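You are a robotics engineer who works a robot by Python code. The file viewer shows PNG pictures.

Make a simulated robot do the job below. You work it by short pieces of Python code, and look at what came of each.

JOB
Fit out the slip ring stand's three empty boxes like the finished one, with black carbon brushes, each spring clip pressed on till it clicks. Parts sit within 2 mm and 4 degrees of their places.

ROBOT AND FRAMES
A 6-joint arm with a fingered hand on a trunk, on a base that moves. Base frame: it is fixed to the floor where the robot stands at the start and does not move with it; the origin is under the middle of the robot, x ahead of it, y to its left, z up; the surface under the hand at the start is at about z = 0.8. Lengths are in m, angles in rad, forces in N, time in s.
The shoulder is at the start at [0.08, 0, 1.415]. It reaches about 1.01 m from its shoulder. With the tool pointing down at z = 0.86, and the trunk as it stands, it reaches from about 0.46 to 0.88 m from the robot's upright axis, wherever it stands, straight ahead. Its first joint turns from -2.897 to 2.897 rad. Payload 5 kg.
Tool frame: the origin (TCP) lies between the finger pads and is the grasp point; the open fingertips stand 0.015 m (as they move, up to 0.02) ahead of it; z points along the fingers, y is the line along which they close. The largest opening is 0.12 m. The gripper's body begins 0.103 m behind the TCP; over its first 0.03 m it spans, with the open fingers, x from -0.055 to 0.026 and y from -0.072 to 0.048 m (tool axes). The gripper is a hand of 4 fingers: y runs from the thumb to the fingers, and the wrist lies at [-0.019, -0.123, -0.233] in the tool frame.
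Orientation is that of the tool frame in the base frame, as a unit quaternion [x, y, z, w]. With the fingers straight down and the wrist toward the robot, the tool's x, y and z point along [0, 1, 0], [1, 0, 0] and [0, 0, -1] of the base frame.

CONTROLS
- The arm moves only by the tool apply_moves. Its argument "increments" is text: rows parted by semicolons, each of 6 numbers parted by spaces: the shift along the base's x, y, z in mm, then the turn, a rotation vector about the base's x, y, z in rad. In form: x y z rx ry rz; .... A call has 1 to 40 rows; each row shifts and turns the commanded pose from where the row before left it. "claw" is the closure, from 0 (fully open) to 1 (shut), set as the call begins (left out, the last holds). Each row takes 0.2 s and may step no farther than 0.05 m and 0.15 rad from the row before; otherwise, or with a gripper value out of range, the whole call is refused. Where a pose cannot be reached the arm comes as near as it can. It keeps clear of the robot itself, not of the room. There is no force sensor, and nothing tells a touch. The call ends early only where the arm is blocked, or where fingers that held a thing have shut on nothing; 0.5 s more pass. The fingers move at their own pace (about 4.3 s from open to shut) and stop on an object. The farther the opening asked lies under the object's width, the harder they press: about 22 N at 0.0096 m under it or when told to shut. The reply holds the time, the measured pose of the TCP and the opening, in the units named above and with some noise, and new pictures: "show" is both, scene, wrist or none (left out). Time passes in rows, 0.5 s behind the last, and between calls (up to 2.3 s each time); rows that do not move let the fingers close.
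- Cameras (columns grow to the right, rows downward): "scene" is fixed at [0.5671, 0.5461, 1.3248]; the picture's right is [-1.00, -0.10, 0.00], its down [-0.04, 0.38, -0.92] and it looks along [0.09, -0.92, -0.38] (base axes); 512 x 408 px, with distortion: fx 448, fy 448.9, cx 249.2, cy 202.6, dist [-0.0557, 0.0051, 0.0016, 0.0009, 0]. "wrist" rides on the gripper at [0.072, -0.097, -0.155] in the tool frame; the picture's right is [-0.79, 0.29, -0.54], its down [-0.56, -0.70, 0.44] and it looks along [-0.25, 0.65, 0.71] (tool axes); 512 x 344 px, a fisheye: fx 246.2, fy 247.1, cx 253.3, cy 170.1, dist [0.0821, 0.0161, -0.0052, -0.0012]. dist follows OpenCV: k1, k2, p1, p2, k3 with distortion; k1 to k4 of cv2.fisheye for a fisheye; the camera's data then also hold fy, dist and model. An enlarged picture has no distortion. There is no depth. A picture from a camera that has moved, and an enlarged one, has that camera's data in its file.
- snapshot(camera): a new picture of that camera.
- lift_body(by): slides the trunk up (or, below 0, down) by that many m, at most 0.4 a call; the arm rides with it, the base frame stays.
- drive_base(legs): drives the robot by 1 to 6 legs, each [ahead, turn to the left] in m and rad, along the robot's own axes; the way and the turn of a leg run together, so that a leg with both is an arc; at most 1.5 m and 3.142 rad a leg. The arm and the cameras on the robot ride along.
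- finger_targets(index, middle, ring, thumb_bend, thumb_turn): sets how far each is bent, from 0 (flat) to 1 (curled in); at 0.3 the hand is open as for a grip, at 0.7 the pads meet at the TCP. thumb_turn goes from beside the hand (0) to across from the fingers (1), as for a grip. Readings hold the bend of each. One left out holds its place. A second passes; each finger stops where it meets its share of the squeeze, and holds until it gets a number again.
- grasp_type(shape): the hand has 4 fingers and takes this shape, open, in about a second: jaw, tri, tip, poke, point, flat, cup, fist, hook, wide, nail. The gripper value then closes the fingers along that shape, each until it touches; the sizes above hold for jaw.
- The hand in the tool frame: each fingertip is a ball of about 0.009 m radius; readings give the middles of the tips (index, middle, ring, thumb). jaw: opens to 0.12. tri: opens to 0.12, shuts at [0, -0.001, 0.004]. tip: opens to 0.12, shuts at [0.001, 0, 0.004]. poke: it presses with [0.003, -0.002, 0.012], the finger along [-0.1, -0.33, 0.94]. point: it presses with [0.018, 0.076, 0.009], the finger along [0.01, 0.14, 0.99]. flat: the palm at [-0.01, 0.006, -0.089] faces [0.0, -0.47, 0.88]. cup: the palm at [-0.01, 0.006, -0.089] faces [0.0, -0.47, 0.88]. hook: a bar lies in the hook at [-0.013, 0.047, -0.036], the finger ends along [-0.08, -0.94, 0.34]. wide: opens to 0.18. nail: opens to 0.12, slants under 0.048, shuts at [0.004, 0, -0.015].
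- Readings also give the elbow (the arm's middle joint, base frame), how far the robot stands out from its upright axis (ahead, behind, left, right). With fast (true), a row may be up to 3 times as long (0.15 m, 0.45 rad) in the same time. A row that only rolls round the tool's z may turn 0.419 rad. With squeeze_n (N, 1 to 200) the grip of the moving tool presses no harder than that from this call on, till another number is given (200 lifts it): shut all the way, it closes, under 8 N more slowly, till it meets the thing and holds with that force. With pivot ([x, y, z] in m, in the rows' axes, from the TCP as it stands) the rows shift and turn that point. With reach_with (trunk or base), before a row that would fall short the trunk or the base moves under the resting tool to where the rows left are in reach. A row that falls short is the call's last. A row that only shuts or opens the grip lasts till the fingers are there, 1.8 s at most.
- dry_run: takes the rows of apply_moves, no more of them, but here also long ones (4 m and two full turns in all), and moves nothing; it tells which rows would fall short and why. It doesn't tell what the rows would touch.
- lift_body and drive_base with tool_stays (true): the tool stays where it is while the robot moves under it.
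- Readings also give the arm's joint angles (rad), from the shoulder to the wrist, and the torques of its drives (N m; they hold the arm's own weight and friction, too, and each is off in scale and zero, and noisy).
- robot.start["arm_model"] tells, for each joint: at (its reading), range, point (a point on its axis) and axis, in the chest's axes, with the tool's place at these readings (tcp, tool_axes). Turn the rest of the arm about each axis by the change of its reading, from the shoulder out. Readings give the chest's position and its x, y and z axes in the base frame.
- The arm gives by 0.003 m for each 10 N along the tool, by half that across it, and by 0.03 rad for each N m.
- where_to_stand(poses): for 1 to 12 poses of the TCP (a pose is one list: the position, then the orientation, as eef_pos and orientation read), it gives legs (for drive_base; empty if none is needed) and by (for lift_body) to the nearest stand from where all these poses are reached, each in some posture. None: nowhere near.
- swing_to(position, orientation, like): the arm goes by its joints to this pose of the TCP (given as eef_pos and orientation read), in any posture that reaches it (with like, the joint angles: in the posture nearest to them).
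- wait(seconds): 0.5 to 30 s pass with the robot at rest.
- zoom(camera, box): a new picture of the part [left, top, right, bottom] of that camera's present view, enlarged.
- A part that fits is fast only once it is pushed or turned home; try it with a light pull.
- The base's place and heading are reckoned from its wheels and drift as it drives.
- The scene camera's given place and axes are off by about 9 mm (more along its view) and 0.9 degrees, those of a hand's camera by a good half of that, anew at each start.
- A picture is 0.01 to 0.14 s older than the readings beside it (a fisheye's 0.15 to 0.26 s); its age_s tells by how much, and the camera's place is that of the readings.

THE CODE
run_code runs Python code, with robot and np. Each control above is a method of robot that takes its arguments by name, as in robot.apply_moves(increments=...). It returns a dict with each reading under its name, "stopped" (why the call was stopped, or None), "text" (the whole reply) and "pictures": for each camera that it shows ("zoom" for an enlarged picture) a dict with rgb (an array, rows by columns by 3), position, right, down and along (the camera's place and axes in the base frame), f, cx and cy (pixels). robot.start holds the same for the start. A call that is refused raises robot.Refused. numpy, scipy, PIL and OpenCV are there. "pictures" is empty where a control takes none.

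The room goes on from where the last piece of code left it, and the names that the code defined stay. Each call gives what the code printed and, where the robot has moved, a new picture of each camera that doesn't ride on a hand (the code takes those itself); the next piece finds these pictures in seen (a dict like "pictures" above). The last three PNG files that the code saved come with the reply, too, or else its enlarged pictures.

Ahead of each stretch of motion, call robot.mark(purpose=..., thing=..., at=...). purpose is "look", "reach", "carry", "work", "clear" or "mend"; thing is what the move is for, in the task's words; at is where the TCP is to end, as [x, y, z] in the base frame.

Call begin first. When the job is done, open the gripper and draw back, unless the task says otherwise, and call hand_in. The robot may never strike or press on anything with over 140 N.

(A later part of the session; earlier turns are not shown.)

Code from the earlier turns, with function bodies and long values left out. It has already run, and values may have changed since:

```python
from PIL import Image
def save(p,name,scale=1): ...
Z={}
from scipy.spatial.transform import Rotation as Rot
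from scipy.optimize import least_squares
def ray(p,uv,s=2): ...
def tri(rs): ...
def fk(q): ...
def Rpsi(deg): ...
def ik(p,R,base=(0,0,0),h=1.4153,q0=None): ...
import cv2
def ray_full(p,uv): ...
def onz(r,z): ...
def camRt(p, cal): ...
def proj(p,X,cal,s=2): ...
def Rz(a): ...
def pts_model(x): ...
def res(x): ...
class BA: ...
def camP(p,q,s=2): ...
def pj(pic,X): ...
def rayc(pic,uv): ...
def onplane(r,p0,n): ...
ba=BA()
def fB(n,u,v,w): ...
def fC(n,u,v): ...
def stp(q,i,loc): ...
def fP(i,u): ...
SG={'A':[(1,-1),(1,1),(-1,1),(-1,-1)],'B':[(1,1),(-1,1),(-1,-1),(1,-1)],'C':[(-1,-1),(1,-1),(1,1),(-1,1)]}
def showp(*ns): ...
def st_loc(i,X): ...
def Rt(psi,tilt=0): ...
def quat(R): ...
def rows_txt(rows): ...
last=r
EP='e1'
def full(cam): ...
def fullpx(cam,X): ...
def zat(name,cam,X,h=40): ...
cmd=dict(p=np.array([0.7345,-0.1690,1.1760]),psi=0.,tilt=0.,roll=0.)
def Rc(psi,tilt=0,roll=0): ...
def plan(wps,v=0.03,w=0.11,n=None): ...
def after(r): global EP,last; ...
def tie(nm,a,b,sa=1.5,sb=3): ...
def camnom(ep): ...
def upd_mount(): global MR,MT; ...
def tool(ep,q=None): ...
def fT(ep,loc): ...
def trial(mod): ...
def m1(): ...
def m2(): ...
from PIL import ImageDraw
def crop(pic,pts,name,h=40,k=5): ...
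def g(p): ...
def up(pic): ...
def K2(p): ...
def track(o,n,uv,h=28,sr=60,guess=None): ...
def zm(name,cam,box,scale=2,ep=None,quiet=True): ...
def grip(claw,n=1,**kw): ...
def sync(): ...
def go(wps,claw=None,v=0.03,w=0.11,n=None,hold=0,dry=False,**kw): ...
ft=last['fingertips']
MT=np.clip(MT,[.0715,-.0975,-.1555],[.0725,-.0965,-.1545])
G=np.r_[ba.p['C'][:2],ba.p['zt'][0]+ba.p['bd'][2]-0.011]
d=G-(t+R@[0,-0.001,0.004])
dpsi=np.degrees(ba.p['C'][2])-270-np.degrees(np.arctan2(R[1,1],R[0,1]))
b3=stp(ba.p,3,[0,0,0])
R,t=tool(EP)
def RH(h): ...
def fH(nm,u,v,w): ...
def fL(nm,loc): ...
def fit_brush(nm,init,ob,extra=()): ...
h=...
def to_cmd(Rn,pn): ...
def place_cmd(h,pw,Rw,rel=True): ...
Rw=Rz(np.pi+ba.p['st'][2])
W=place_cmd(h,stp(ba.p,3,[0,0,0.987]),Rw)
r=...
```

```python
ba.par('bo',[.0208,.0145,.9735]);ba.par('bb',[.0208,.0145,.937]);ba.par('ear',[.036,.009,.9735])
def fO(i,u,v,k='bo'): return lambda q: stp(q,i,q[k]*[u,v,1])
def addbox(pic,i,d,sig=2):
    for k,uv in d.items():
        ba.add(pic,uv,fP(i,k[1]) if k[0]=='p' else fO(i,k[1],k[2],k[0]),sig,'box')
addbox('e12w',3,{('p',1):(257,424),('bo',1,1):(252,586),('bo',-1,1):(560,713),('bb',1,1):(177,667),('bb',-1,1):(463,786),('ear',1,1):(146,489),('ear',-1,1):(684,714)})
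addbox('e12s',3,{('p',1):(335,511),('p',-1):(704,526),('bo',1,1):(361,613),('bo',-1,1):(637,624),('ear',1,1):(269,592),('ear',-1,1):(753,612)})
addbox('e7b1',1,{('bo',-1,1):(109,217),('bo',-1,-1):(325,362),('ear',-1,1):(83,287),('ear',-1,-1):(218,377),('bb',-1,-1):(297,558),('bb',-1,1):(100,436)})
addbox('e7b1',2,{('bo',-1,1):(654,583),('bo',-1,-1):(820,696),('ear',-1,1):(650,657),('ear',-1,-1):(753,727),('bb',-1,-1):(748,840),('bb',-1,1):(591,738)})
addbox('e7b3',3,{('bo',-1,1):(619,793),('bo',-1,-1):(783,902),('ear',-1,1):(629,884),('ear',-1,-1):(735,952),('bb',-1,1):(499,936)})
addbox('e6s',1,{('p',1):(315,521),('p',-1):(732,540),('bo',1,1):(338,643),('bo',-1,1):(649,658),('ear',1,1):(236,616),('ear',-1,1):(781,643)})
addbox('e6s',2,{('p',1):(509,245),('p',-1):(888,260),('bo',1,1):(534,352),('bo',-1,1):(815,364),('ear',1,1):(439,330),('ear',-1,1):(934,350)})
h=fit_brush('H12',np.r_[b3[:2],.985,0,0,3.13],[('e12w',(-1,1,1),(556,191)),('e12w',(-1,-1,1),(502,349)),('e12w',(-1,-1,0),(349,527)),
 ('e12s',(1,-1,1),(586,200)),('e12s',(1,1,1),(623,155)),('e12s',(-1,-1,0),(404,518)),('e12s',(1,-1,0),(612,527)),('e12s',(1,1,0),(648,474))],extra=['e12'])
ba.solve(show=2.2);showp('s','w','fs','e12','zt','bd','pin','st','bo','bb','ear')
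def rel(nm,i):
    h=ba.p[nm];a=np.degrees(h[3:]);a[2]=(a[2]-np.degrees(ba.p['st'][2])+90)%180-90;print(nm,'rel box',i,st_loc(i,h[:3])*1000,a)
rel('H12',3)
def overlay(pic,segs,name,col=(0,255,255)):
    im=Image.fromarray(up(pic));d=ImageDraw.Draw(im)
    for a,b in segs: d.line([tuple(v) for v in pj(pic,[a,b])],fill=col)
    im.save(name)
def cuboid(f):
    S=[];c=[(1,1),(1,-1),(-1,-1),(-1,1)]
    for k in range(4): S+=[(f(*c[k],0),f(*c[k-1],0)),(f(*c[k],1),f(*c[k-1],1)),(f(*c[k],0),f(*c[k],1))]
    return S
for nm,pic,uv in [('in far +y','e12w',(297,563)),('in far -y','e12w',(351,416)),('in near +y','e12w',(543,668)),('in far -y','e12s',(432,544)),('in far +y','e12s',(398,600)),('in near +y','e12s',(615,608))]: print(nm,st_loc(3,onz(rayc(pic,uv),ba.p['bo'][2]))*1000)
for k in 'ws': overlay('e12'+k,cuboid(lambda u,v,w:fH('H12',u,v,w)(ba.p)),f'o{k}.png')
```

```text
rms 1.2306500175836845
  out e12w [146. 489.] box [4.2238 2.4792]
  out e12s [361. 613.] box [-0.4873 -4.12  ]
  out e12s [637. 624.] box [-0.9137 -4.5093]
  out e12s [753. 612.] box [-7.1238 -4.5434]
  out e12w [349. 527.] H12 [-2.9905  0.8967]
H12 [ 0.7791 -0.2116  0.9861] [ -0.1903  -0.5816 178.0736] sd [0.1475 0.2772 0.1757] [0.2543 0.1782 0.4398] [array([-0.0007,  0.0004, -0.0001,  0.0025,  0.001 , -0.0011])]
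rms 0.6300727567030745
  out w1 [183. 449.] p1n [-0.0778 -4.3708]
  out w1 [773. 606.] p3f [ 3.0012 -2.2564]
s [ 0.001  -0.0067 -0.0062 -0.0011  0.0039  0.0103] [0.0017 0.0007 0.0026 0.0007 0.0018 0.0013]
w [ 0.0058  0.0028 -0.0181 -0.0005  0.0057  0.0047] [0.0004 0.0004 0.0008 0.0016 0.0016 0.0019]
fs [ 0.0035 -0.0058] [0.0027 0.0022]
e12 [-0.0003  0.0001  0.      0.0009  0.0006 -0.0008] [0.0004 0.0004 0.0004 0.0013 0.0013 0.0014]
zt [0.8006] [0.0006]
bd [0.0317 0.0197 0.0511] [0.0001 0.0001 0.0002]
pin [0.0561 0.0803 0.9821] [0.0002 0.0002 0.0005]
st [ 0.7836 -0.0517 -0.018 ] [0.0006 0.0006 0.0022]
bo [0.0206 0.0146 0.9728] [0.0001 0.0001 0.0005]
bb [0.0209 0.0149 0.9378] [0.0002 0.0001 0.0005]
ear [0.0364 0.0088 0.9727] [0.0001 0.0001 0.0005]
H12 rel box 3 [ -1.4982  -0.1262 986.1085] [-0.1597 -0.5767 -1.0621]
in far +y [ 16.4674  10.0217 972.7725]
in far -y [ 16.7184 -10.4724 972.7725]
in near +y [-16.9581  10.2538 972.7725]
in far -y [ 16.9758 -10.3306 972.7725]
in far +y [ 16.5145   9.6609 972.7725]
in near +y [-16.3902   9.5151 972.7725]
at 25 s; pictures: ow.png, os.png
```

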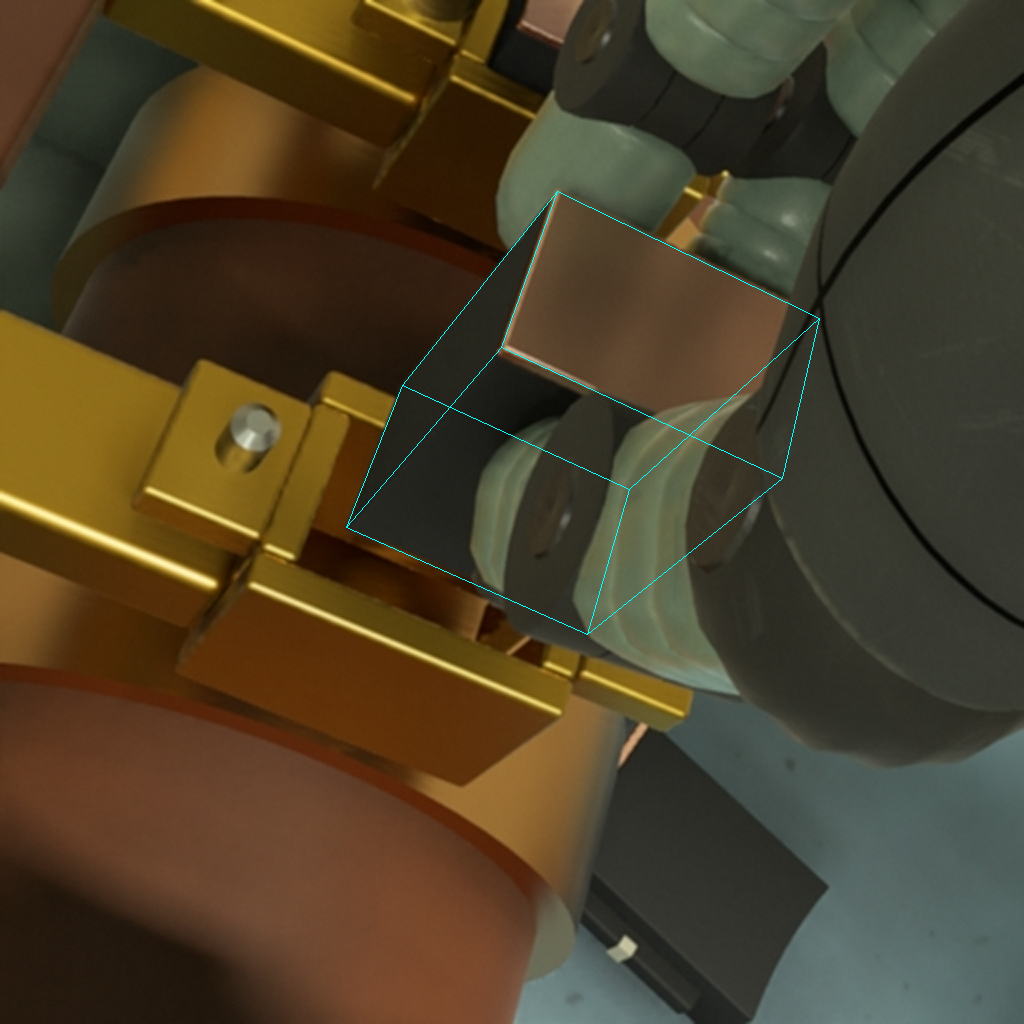

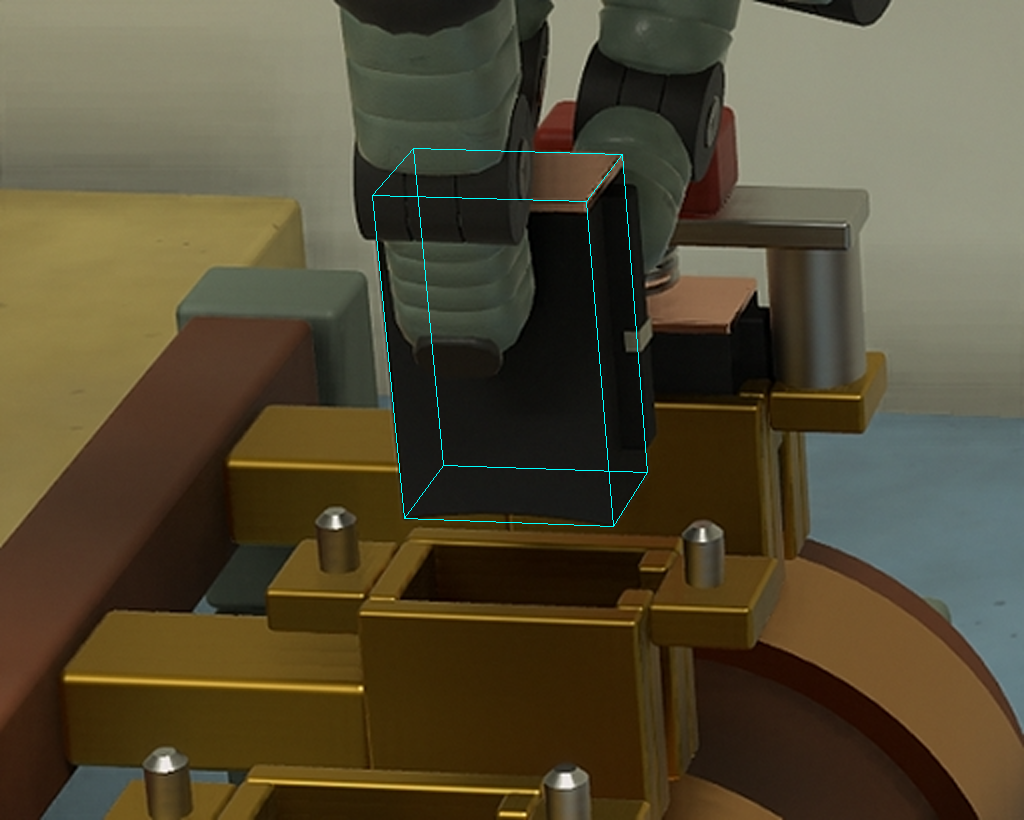

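```python
Rw=Rz(np.pi+ba.p['st'][2])
W=place_cmd(ba.p['H12'],stp(ba.p,3,[0,0,0.9755]),Rw);print(W)
r=go([W],n=3,hold=2)
b3=stp(ba.p,3,[0,0,0])
zat(EP+'w','wrist',b3+[0,0,.995],55);zat(EP+'s','scene',b3+[0,0,.995],36)
```

```text
[  0.7802  -0.2122   1.0205 -93.9587   8.8469  -1.4362]
e13 t 26.1 stopped None eef [0.78, -0.214, 1.0193] cmd [ 0.7802 -0.2122  1.0205] dR [-0.0017  0.0055  0.0028] w 0.0126
   tips [[0.0116, 0.0149, 0.005], [-0.0105, 0.0161, 0.004], [0.0014, -0.0181, 0.0042]] bend [0.65, 0.65, 1.0, 0.65, 1.0]
    joint angles: [0.131, 0.714, 0.0, 1.299, -0.675, -1.759, 1.337] | joint torques: [-0.17, 28.61, -1.74, 6.69, -1.48, 0.72, -0.16] | joints allow a turn about the tool's z of: [0.873, -3.316] | trunk travel left (down, up): [-0.694, 0.146] | chest position: [0.0409, 0.0001, 1.4144]
at 26 s; pictures: scene, e13w.png, e13s.png
```

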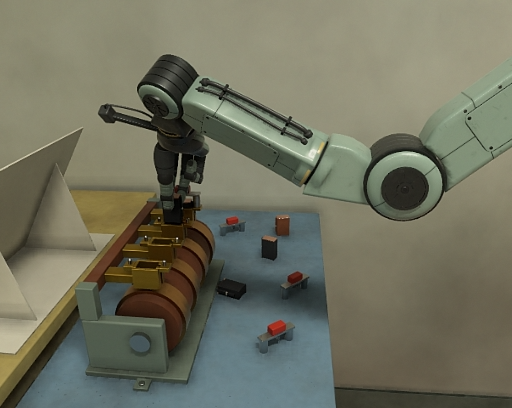

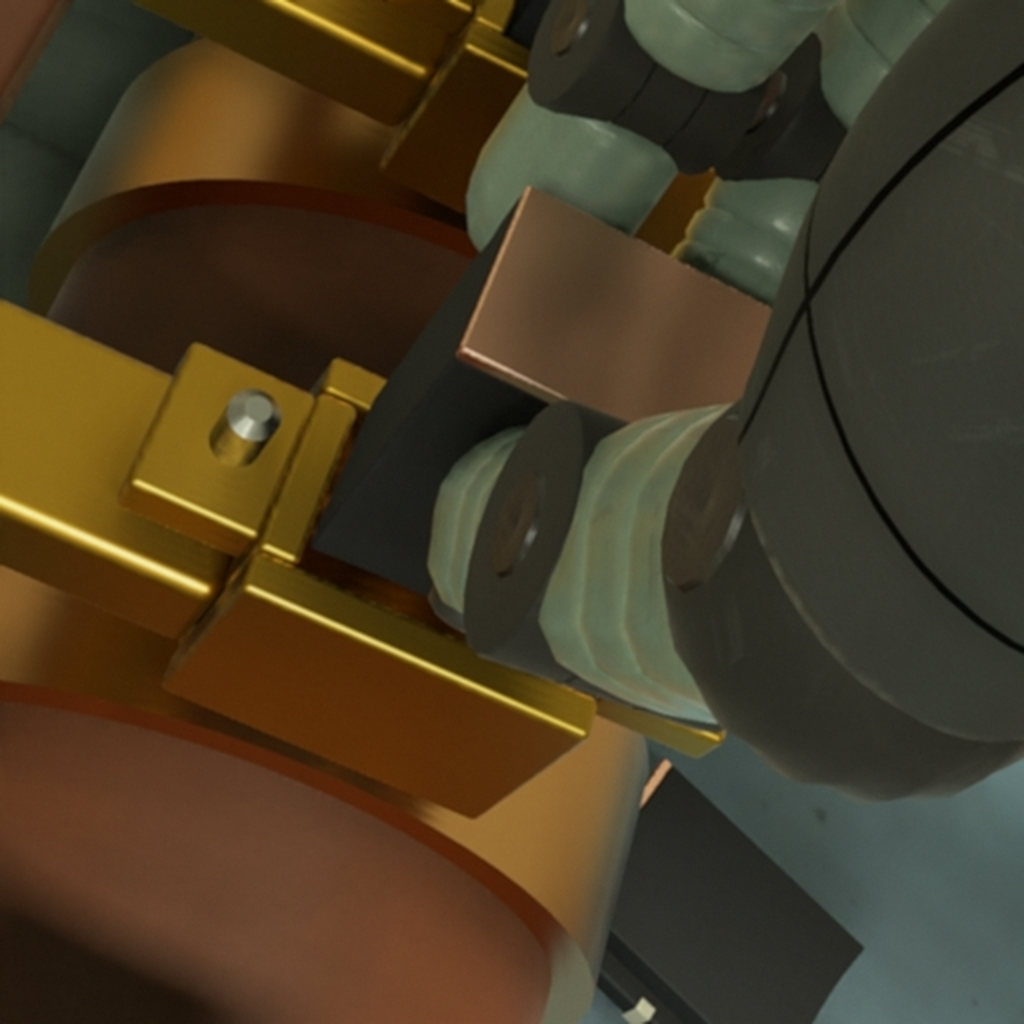

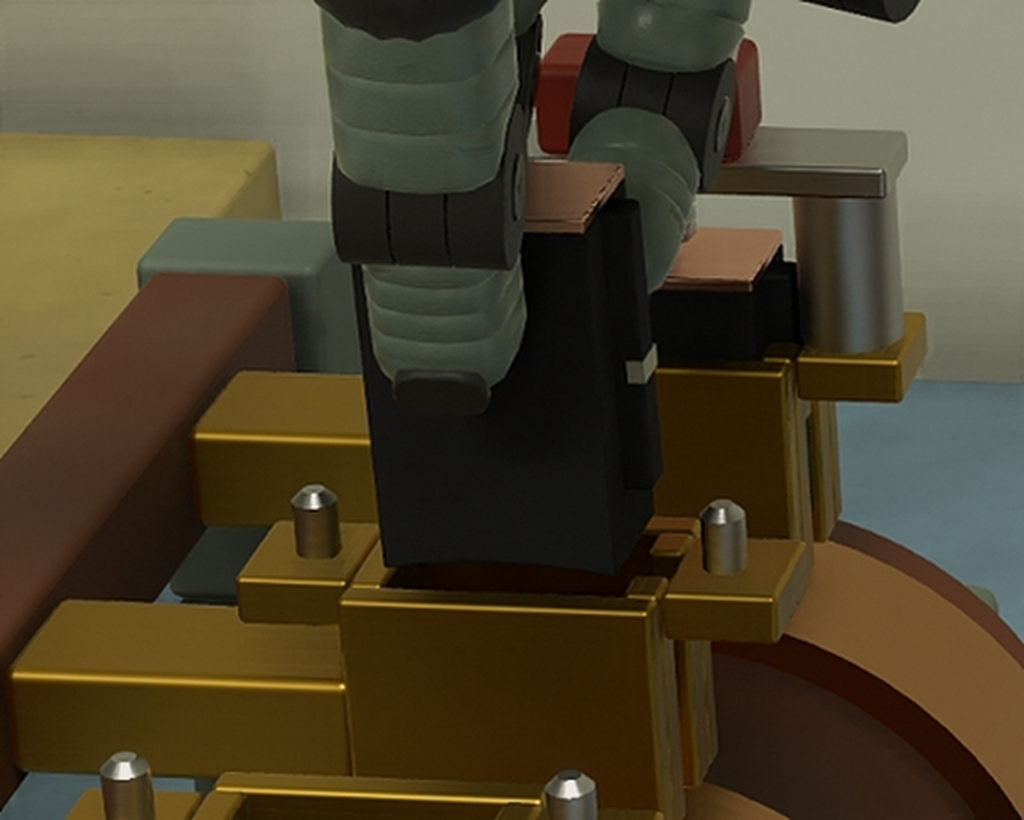

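```python
addbox('e13w',3,{('p',1):(256,410),('bo',1,1):(249,591),('bo',-1,1):(586,735),('bb',1,1):(164,688),('bb',-1,1):(473,819),('ear',1,1):(133,483),('ear',-1,1):(721,738)})
addbox('e13s',3,{('p',1):(314,490),('p',-1):(722,505),('bo',1,1):(343,602),('bo',-1,1):(648,614),('ear',1,1):(239,578),('ear',-1,1):(775,601)})
def meas(nm,init,ob,i):
    ba.par(nm,init)
    for pic,s_,uv in ob: ba.add(pic,uv,fH(nm,*s_),1.5,nm)
    ba.solve(free=[nm,EP],sel=lambda o:Z[o[0]]['ep']==EP,show=2.2);rel(nm,i);print(ba.p[EP])
meas('H13',np.r_[b3[:2],.976,0,0,3.13],[('e13w',(-1,1,1),(528,185)),('e13w',(-1,-1,1),(460,351)),('e13w',(-1,-1,0),(309,547)),
 ('e13s',(1,-1,1),(583,221)),('e13s',(1,1,1),(624,166)),('e13s',(-1,-1,0),(385,566)),('e13s',(1,-1,0),(615,575)),('e13s',(1,1,0),(655,513))],3)
```

```text
rms 0.704249940373574
H13 rel box 3 [  0.2889  -1.0156 975.4605] [ 0.4005 -0.9985 -1.6078]
[-0.      0.0003 -0.0002  0.0012 -0.0014 -0.0008]
at 26 s; pictures: none, as the robot has not moved
```

```python
def inhand(nm,ep):
    R,t=tool(ep,ba.p);h=ba.p[nm];Rr=R.T@RH(h);top=R.T@(h[:3]+RH(h)@[0,0,.04]-t)
    print(nm,'grip pt',top*1000,'rot',Rot.from_matrix(Rr@np.diag([-1,1,-1])).as_euler('xyz',degrees=True))
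for e in ('11','12','13'): inhand('H'+e,'e'+e)
def warp(o,n):
    return cv2.warpPerspective(up(o),K2(Z[n])@np.linalg.inv(K2(Z[o])),up(n).shape[1::-1],flags=cv2.INTER_CUBIC)
gr=lambda a:cv2.cvtColor(a,cv2.COLOR_RGB2GRAY)
Image.fromarray(np.clip(np.dstack([gr(warp('e11w','e13w')),gr(warp('e12w','e13w')),gr(up('e13w'))])*1.6,0,255).astype('uint8')).save('cmp.png')
overlay('e13w',cuboid(lambda u,v,w:fH('H13',u,v,w)(ba.p)),'ow.png')
overlay('e13s',cuboid(lambda u,v,w:fH('H13',u,v,w)(ba.p)),'os.png')
```

```text
H11 grip pt [ 0.001  -1.2595  3.0098] rot [ 1.7659 -8.2569 -3.7796]
H12 grip pt [-0.1523 -0.6574  3.9874] rot [ 1.6636 -8.4443 -3.0285]
H13 grip pt [ 0.4741 -1.1697  3.3025] rot [ 1.1844 -9.6783 -1.4624]
at 26 s; pictures: cmp.png, ow.png, os.png
```

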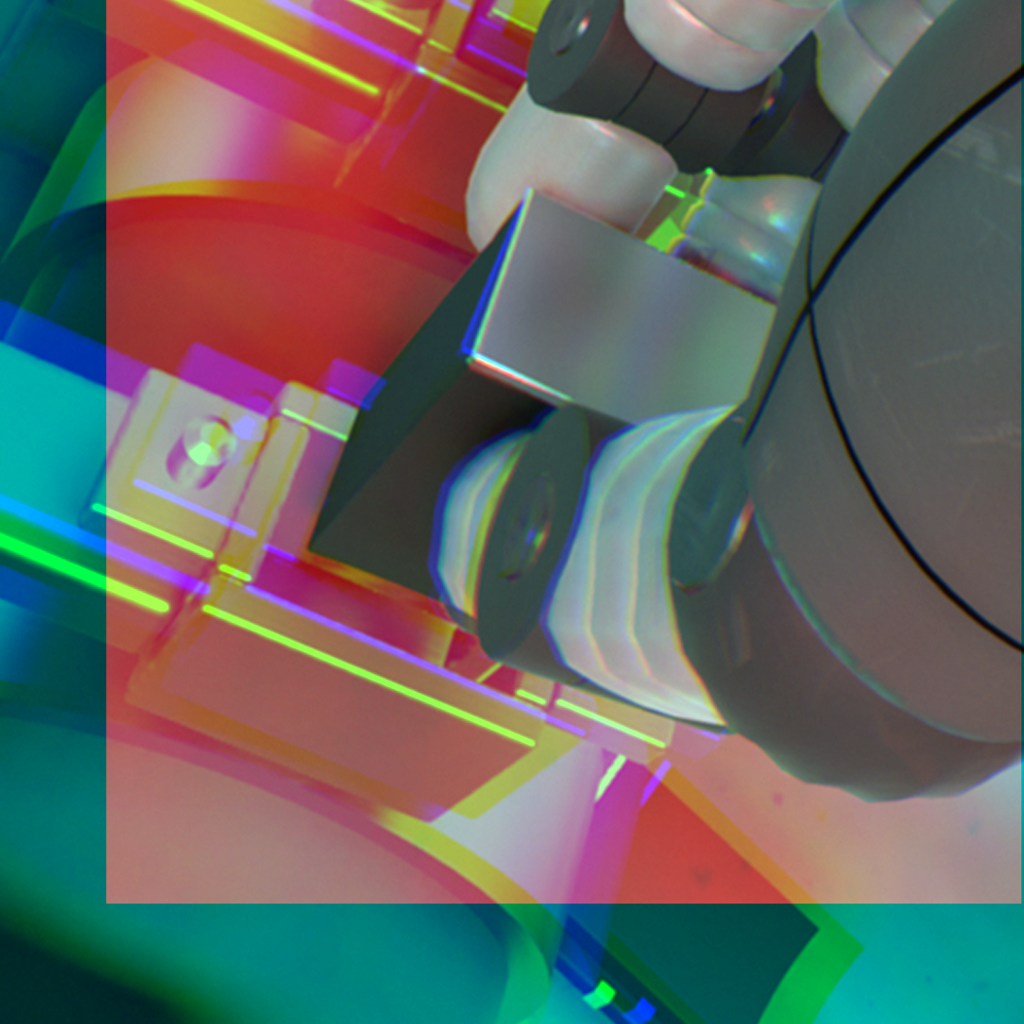

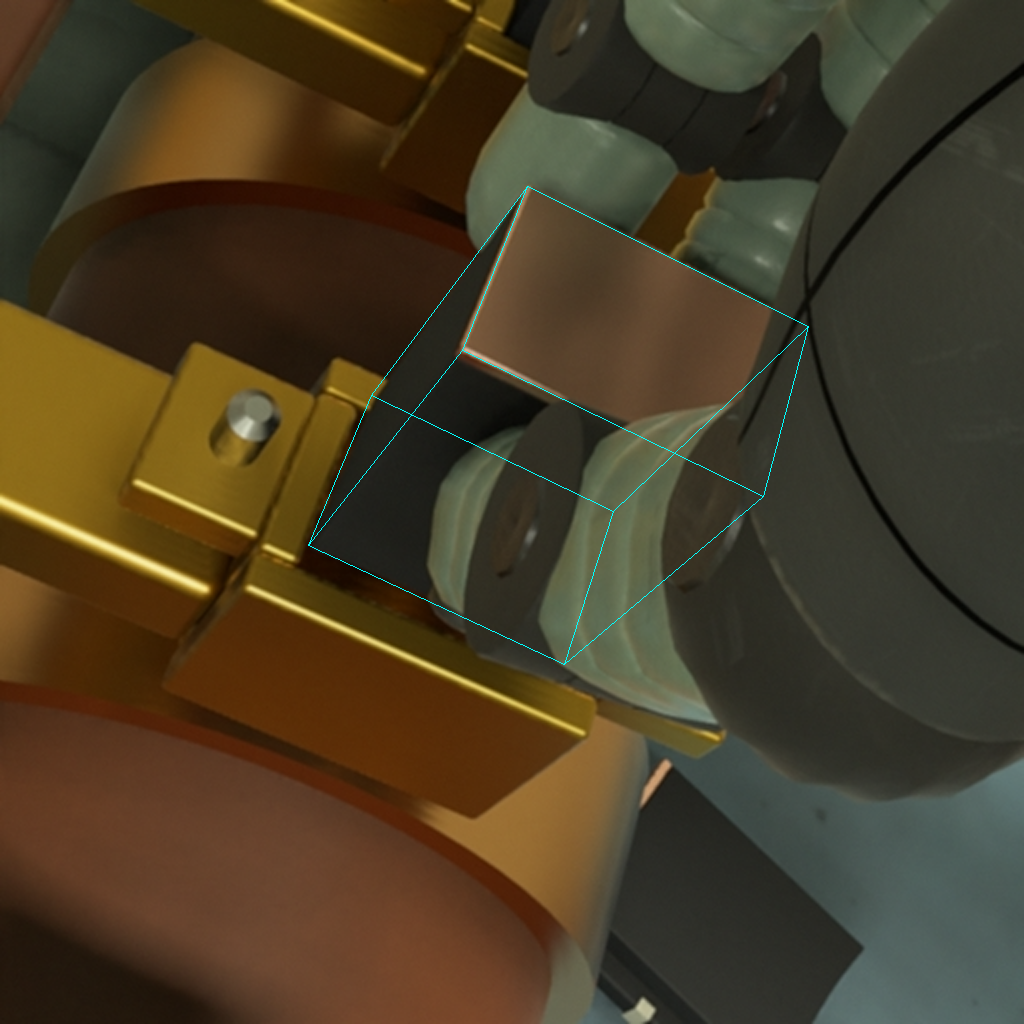

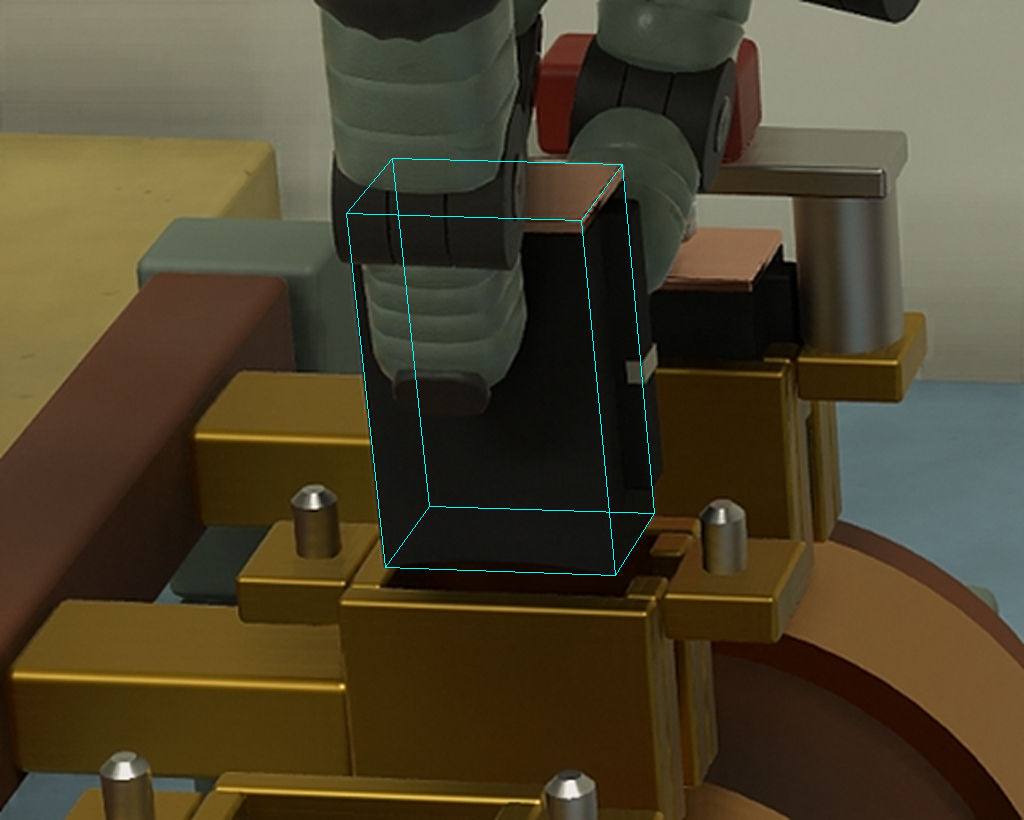

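```python
W=place_cmd(ba.p['H13'],stp(ba.p,3,[0,0,0.975]),Rw);W2=W.copy();W2[2]-=0.006;print(W)
rows,Q=plan([W],n=1)
def go_rows(Ws,claw=None,**kw):
    Q=np.array([np.r_[cmd['p'],cmd['psi'],cmd['tilt'],cmd['roll']]]+list(Ws))
    rows=[np.r_[(b[:3]-a[:3])*1000,Rot.from_matrix(Rc(*b[3:])@Rc(*a[3:]).T).as_rotvec()] for a,b in zip(Q[:-1],Q[1:])]
    if claw is not None: kw['claw']=claw
    r=robot.apply_moves(increments=rows_txt(rows),**kw)
    cmd.update(p=Q[-1,:3].copy(),psi=Q[-1,3],tilt=Q[-1,4],roll=Q[-1,5]);after(r)
    if r['stopped']: sync()
    return r
def dz(W,d): W=np.array(W,float);W[2]+=d;return W
go_rows([W,dz(W,-.001),dz(W,-.003),dz(W,-.005),dz(W,-.005),dz(W,-.005)])
zat(EP+'w','wrist',b3+[0,0,.99],55);zat(EP+'s','scene',b3+[0,0,.995],36)
```

```text
[  0.7792  -0.2115   1.02   -92.3755   9.836   -1.0127]
e14 t 27.4 stopped None eef [0.7785, -0.2125, 1.0131] cmd [ 0.7792 -0.2115  1.015 ] dR [0.0009 0.0011 0.0039] w 0.0123
   tips [[0.0116, 0.0149, 0.005], [-0.0105, 0.0161, 0.004], [0.0014, -0.0181, 0.0042]] bend [0.65, 0.65, 1.0, 0.66, 1.0]
    joint angles: [0.136, 0.684, 0.0, 1.34, -0.651, -1.735, 1.323] | joint torques: [-0.92, 28.7, -1.8, 6.57, -1.38, 0.74, -0.24] | joints allow a turn about the tool's z of: [1.047, -3.316] | trunk travel left (down, up): [-0.694, 0.146] | chest position: [0.0412, 0.0, 1.4144]
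at 27 s; pictures: scene, e14w.png, e14s.png
```

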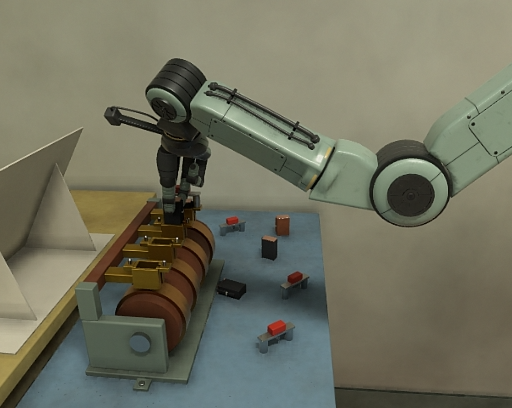

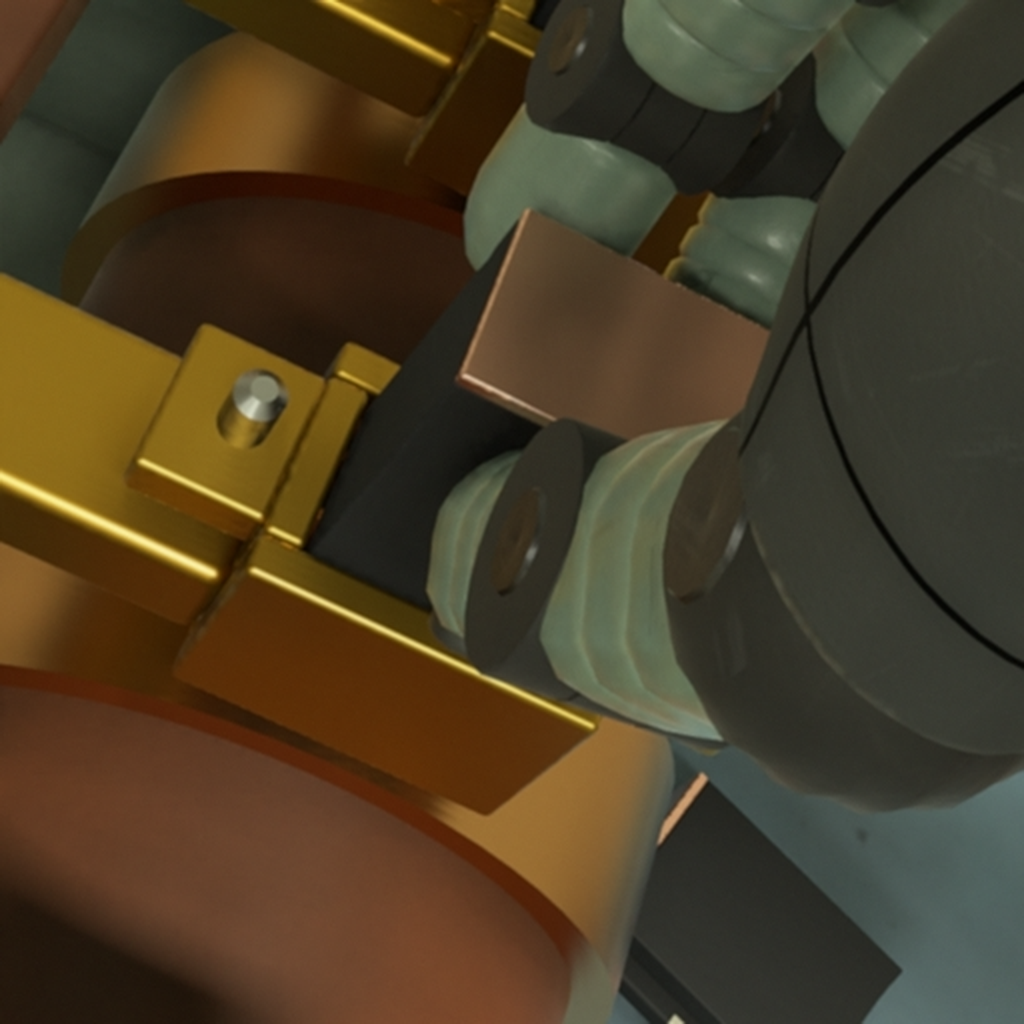

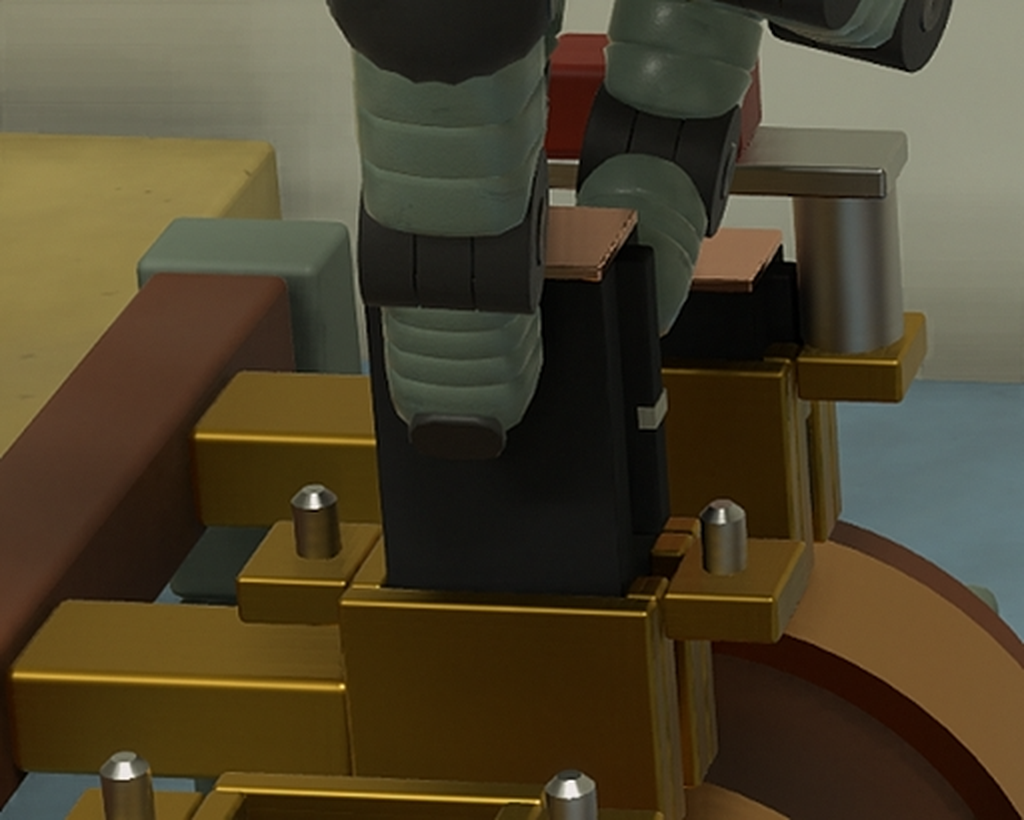

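```python
def cur(): return np.r_[cmd['p'],cmd['psi'],cmd['tilt'],cmd['roll']]
W=cur()
go_rows([dz(W,-d) for d in (.004,.009,.014,.019,.0225,.0225)])
zat(EP+'s','scene',b3+[0,0,.995],36);zat(EP+'w','wrist',b3+[0,0,.985],55)
```

```text
e15 t 28.7 stopped None eef [0.7792, -0.2115, 0.9918] cmd [ 0.7792 -0.2115  0.9925] dR [0.001  0.001  0.0019] w 0.0123
   tips [[0.0116, 0.0149, 0.005], [-0.0105, 0.0161, 0.004], [0.0003, -0.0178, 0.0038]] bend [0.65, 0.65, 1.0, 0.66, 1.0]
    joint angles: [0.136, 0.667, 0.0, 1.306, -0.648, -1.693, 1.358] | joint torques: [-2.23, 27.53, -1.87, 6.07, -0.86, 0.69, -0.15] | joints allow a turn about the tool's z of: [1.047, -3.142] | trunk travel left (down, up): [-0.694, 0.146] | chest position: [0.0409, -0.0004, 1.4144]
at 29 s; pictures: scene, e15s.png, e15w.png
```

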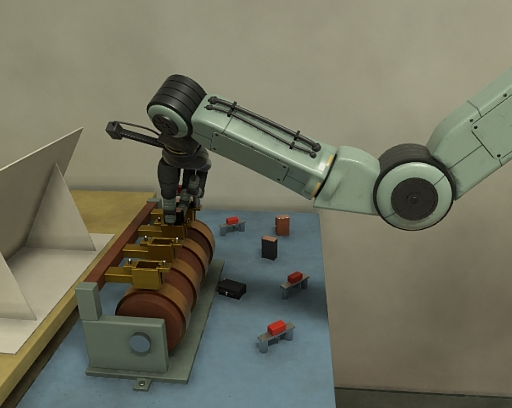

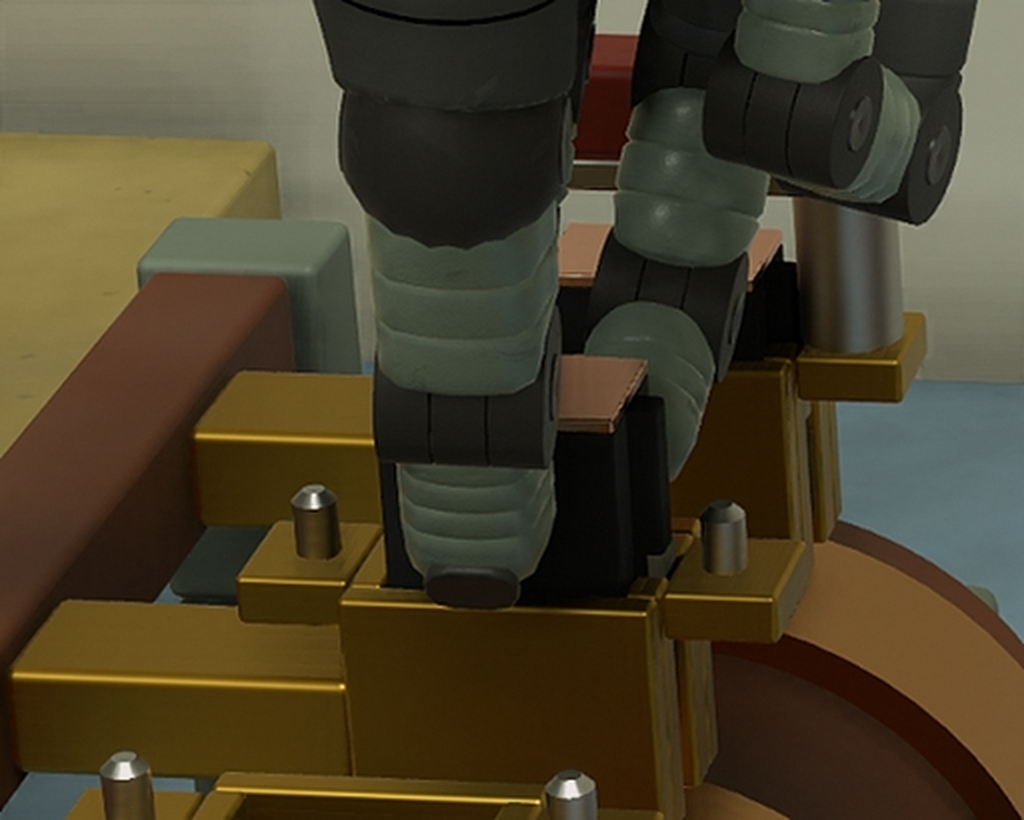

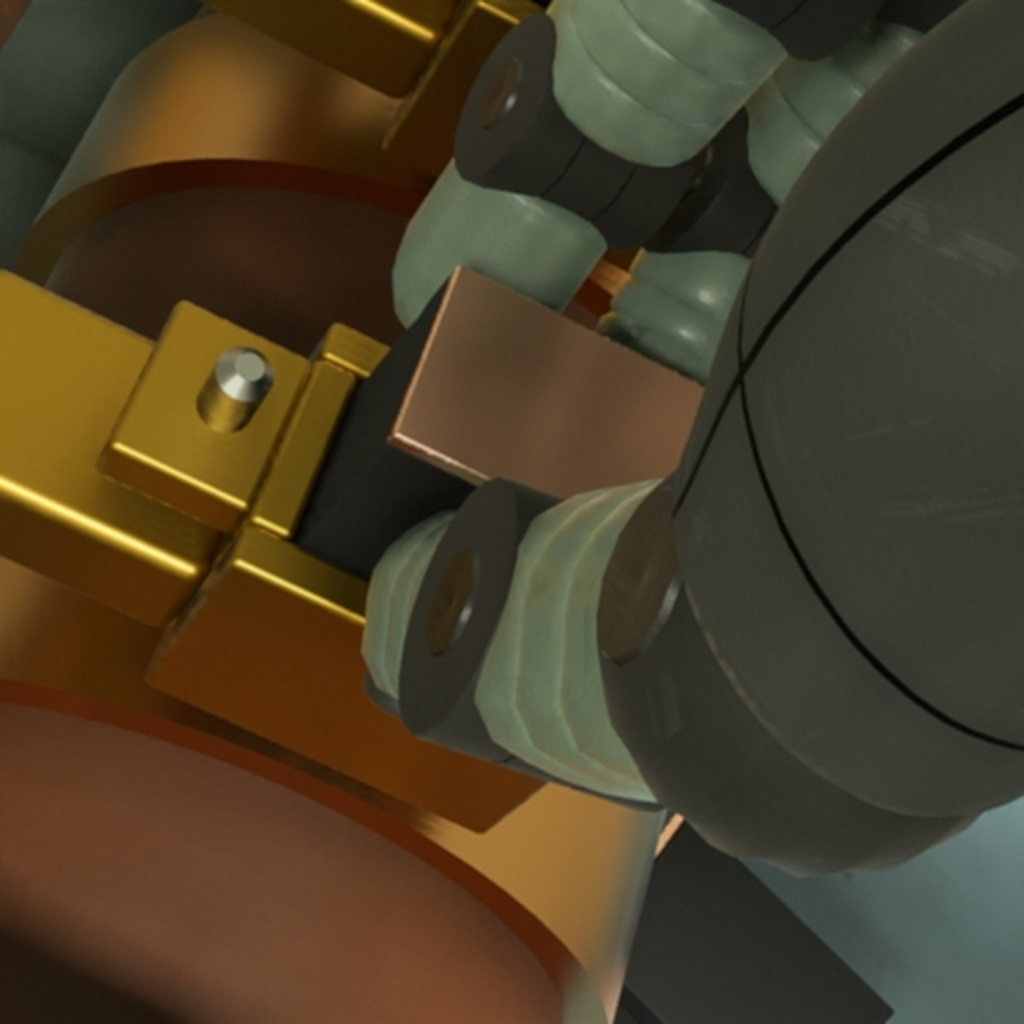

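```python
robot.mark(purpose='clear',thing='black carbon brush',at=[0.775,-0.212,1.025])
grip(0.73,n=1)
zat(EP+'s','scene',b3+[0,0,.995],36)
Bp=np.r_[ba.p['B'][:2],0.845];psi=np.degrees(ba.p['B'][2])-90
robot.mark(purpose='reach',thing='black carbon brush',at=[float(v) for v in Bp])
r=go([[0.777,-0.2115,1.022,-92.4,9,-1],[0.70,-0.235,1.025,-98,5,0],[Bp[0]+.006,Bp[1]+.012,0.925,psi+1,0,0],[Bp[0],Bp[1],0.884,psi,0,0]],v=0.027,hold=2)
if r: zat(EP+'w','wrist',Bp,55);zat(EP+'s','scene',b3+[0,0,.995],36);print(pj(EP+'w',[fB('B',u,v,w)(ba.p) for w in (1,0) for u,v in SG['A']]))
```

```text
e16 t 30.2 stopped None eef [0.7791, -0.2115, 0.9909] cmd [ 0.7792 -0.2115  0.9925] dR [0.0009 0.0011 0.0039] w 0.031
   tips [[0.0113, 0.0263, 0.005], [-0.0104, 0.0259, 0.005], [0.0002, -0.0267, 0.0047]] bend [0.59, 0.59, 0.96, 0.6, 1.0]
    joint angles: [0.136, 0.667, 0.0, 1.304, -0.646, -1.693, 1.356] | joint torques: [-0.71, 27.97, -1.96, 6.04, -1.36, 0.71, -0.16] | joints allow a turn about the tool's z of: [1.047, -3.142] | trunk travel left (down, up): [-0.694, 0.146] | chest position: [0.041, 0.0, 1.4144]
e17 t 34.0 stopped None eef [0.6044, -0.3943, 0.8817] cmd [ 0.6049 -0.3958  0.884 ] dR [-0.0016  0.0024 -0.0007] w 0.031
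   tips [[0.0104, 0.0249, 0.0048], [-0.0104, 0.0259, 0.005], [0.0002, -0.0267, 0.0047]] bend [0.59, 0.59, 0.95, 0.6, 1.0]
    joint angles: [0.489, 0.545, 0.0, 1.223, -0.649, -1.682, 1.388] | joint torques: [0.37, 26.2, -1.91, 7.02, -1.57, 0.19, -0.18] | joints allow a turn about the tool's z of: [0.873, -3.142] | trunk travel left (down, up): [-0.694, 0.146] | chest position: [0.0408, 0.0001, 1.4144]
[[476.3492 313.3958]
 [407.013  463.7388]
 [649.2133 607.9989]
 [703.3245 455.0739]
 [298.704  446.0757]
 [230.2311 581.9094]
 [444.8697 702.8539]
 [501.3977 565.4252]]
at 34 s; pictures: scene, e16s.png, e17w.png, e17s.png
```

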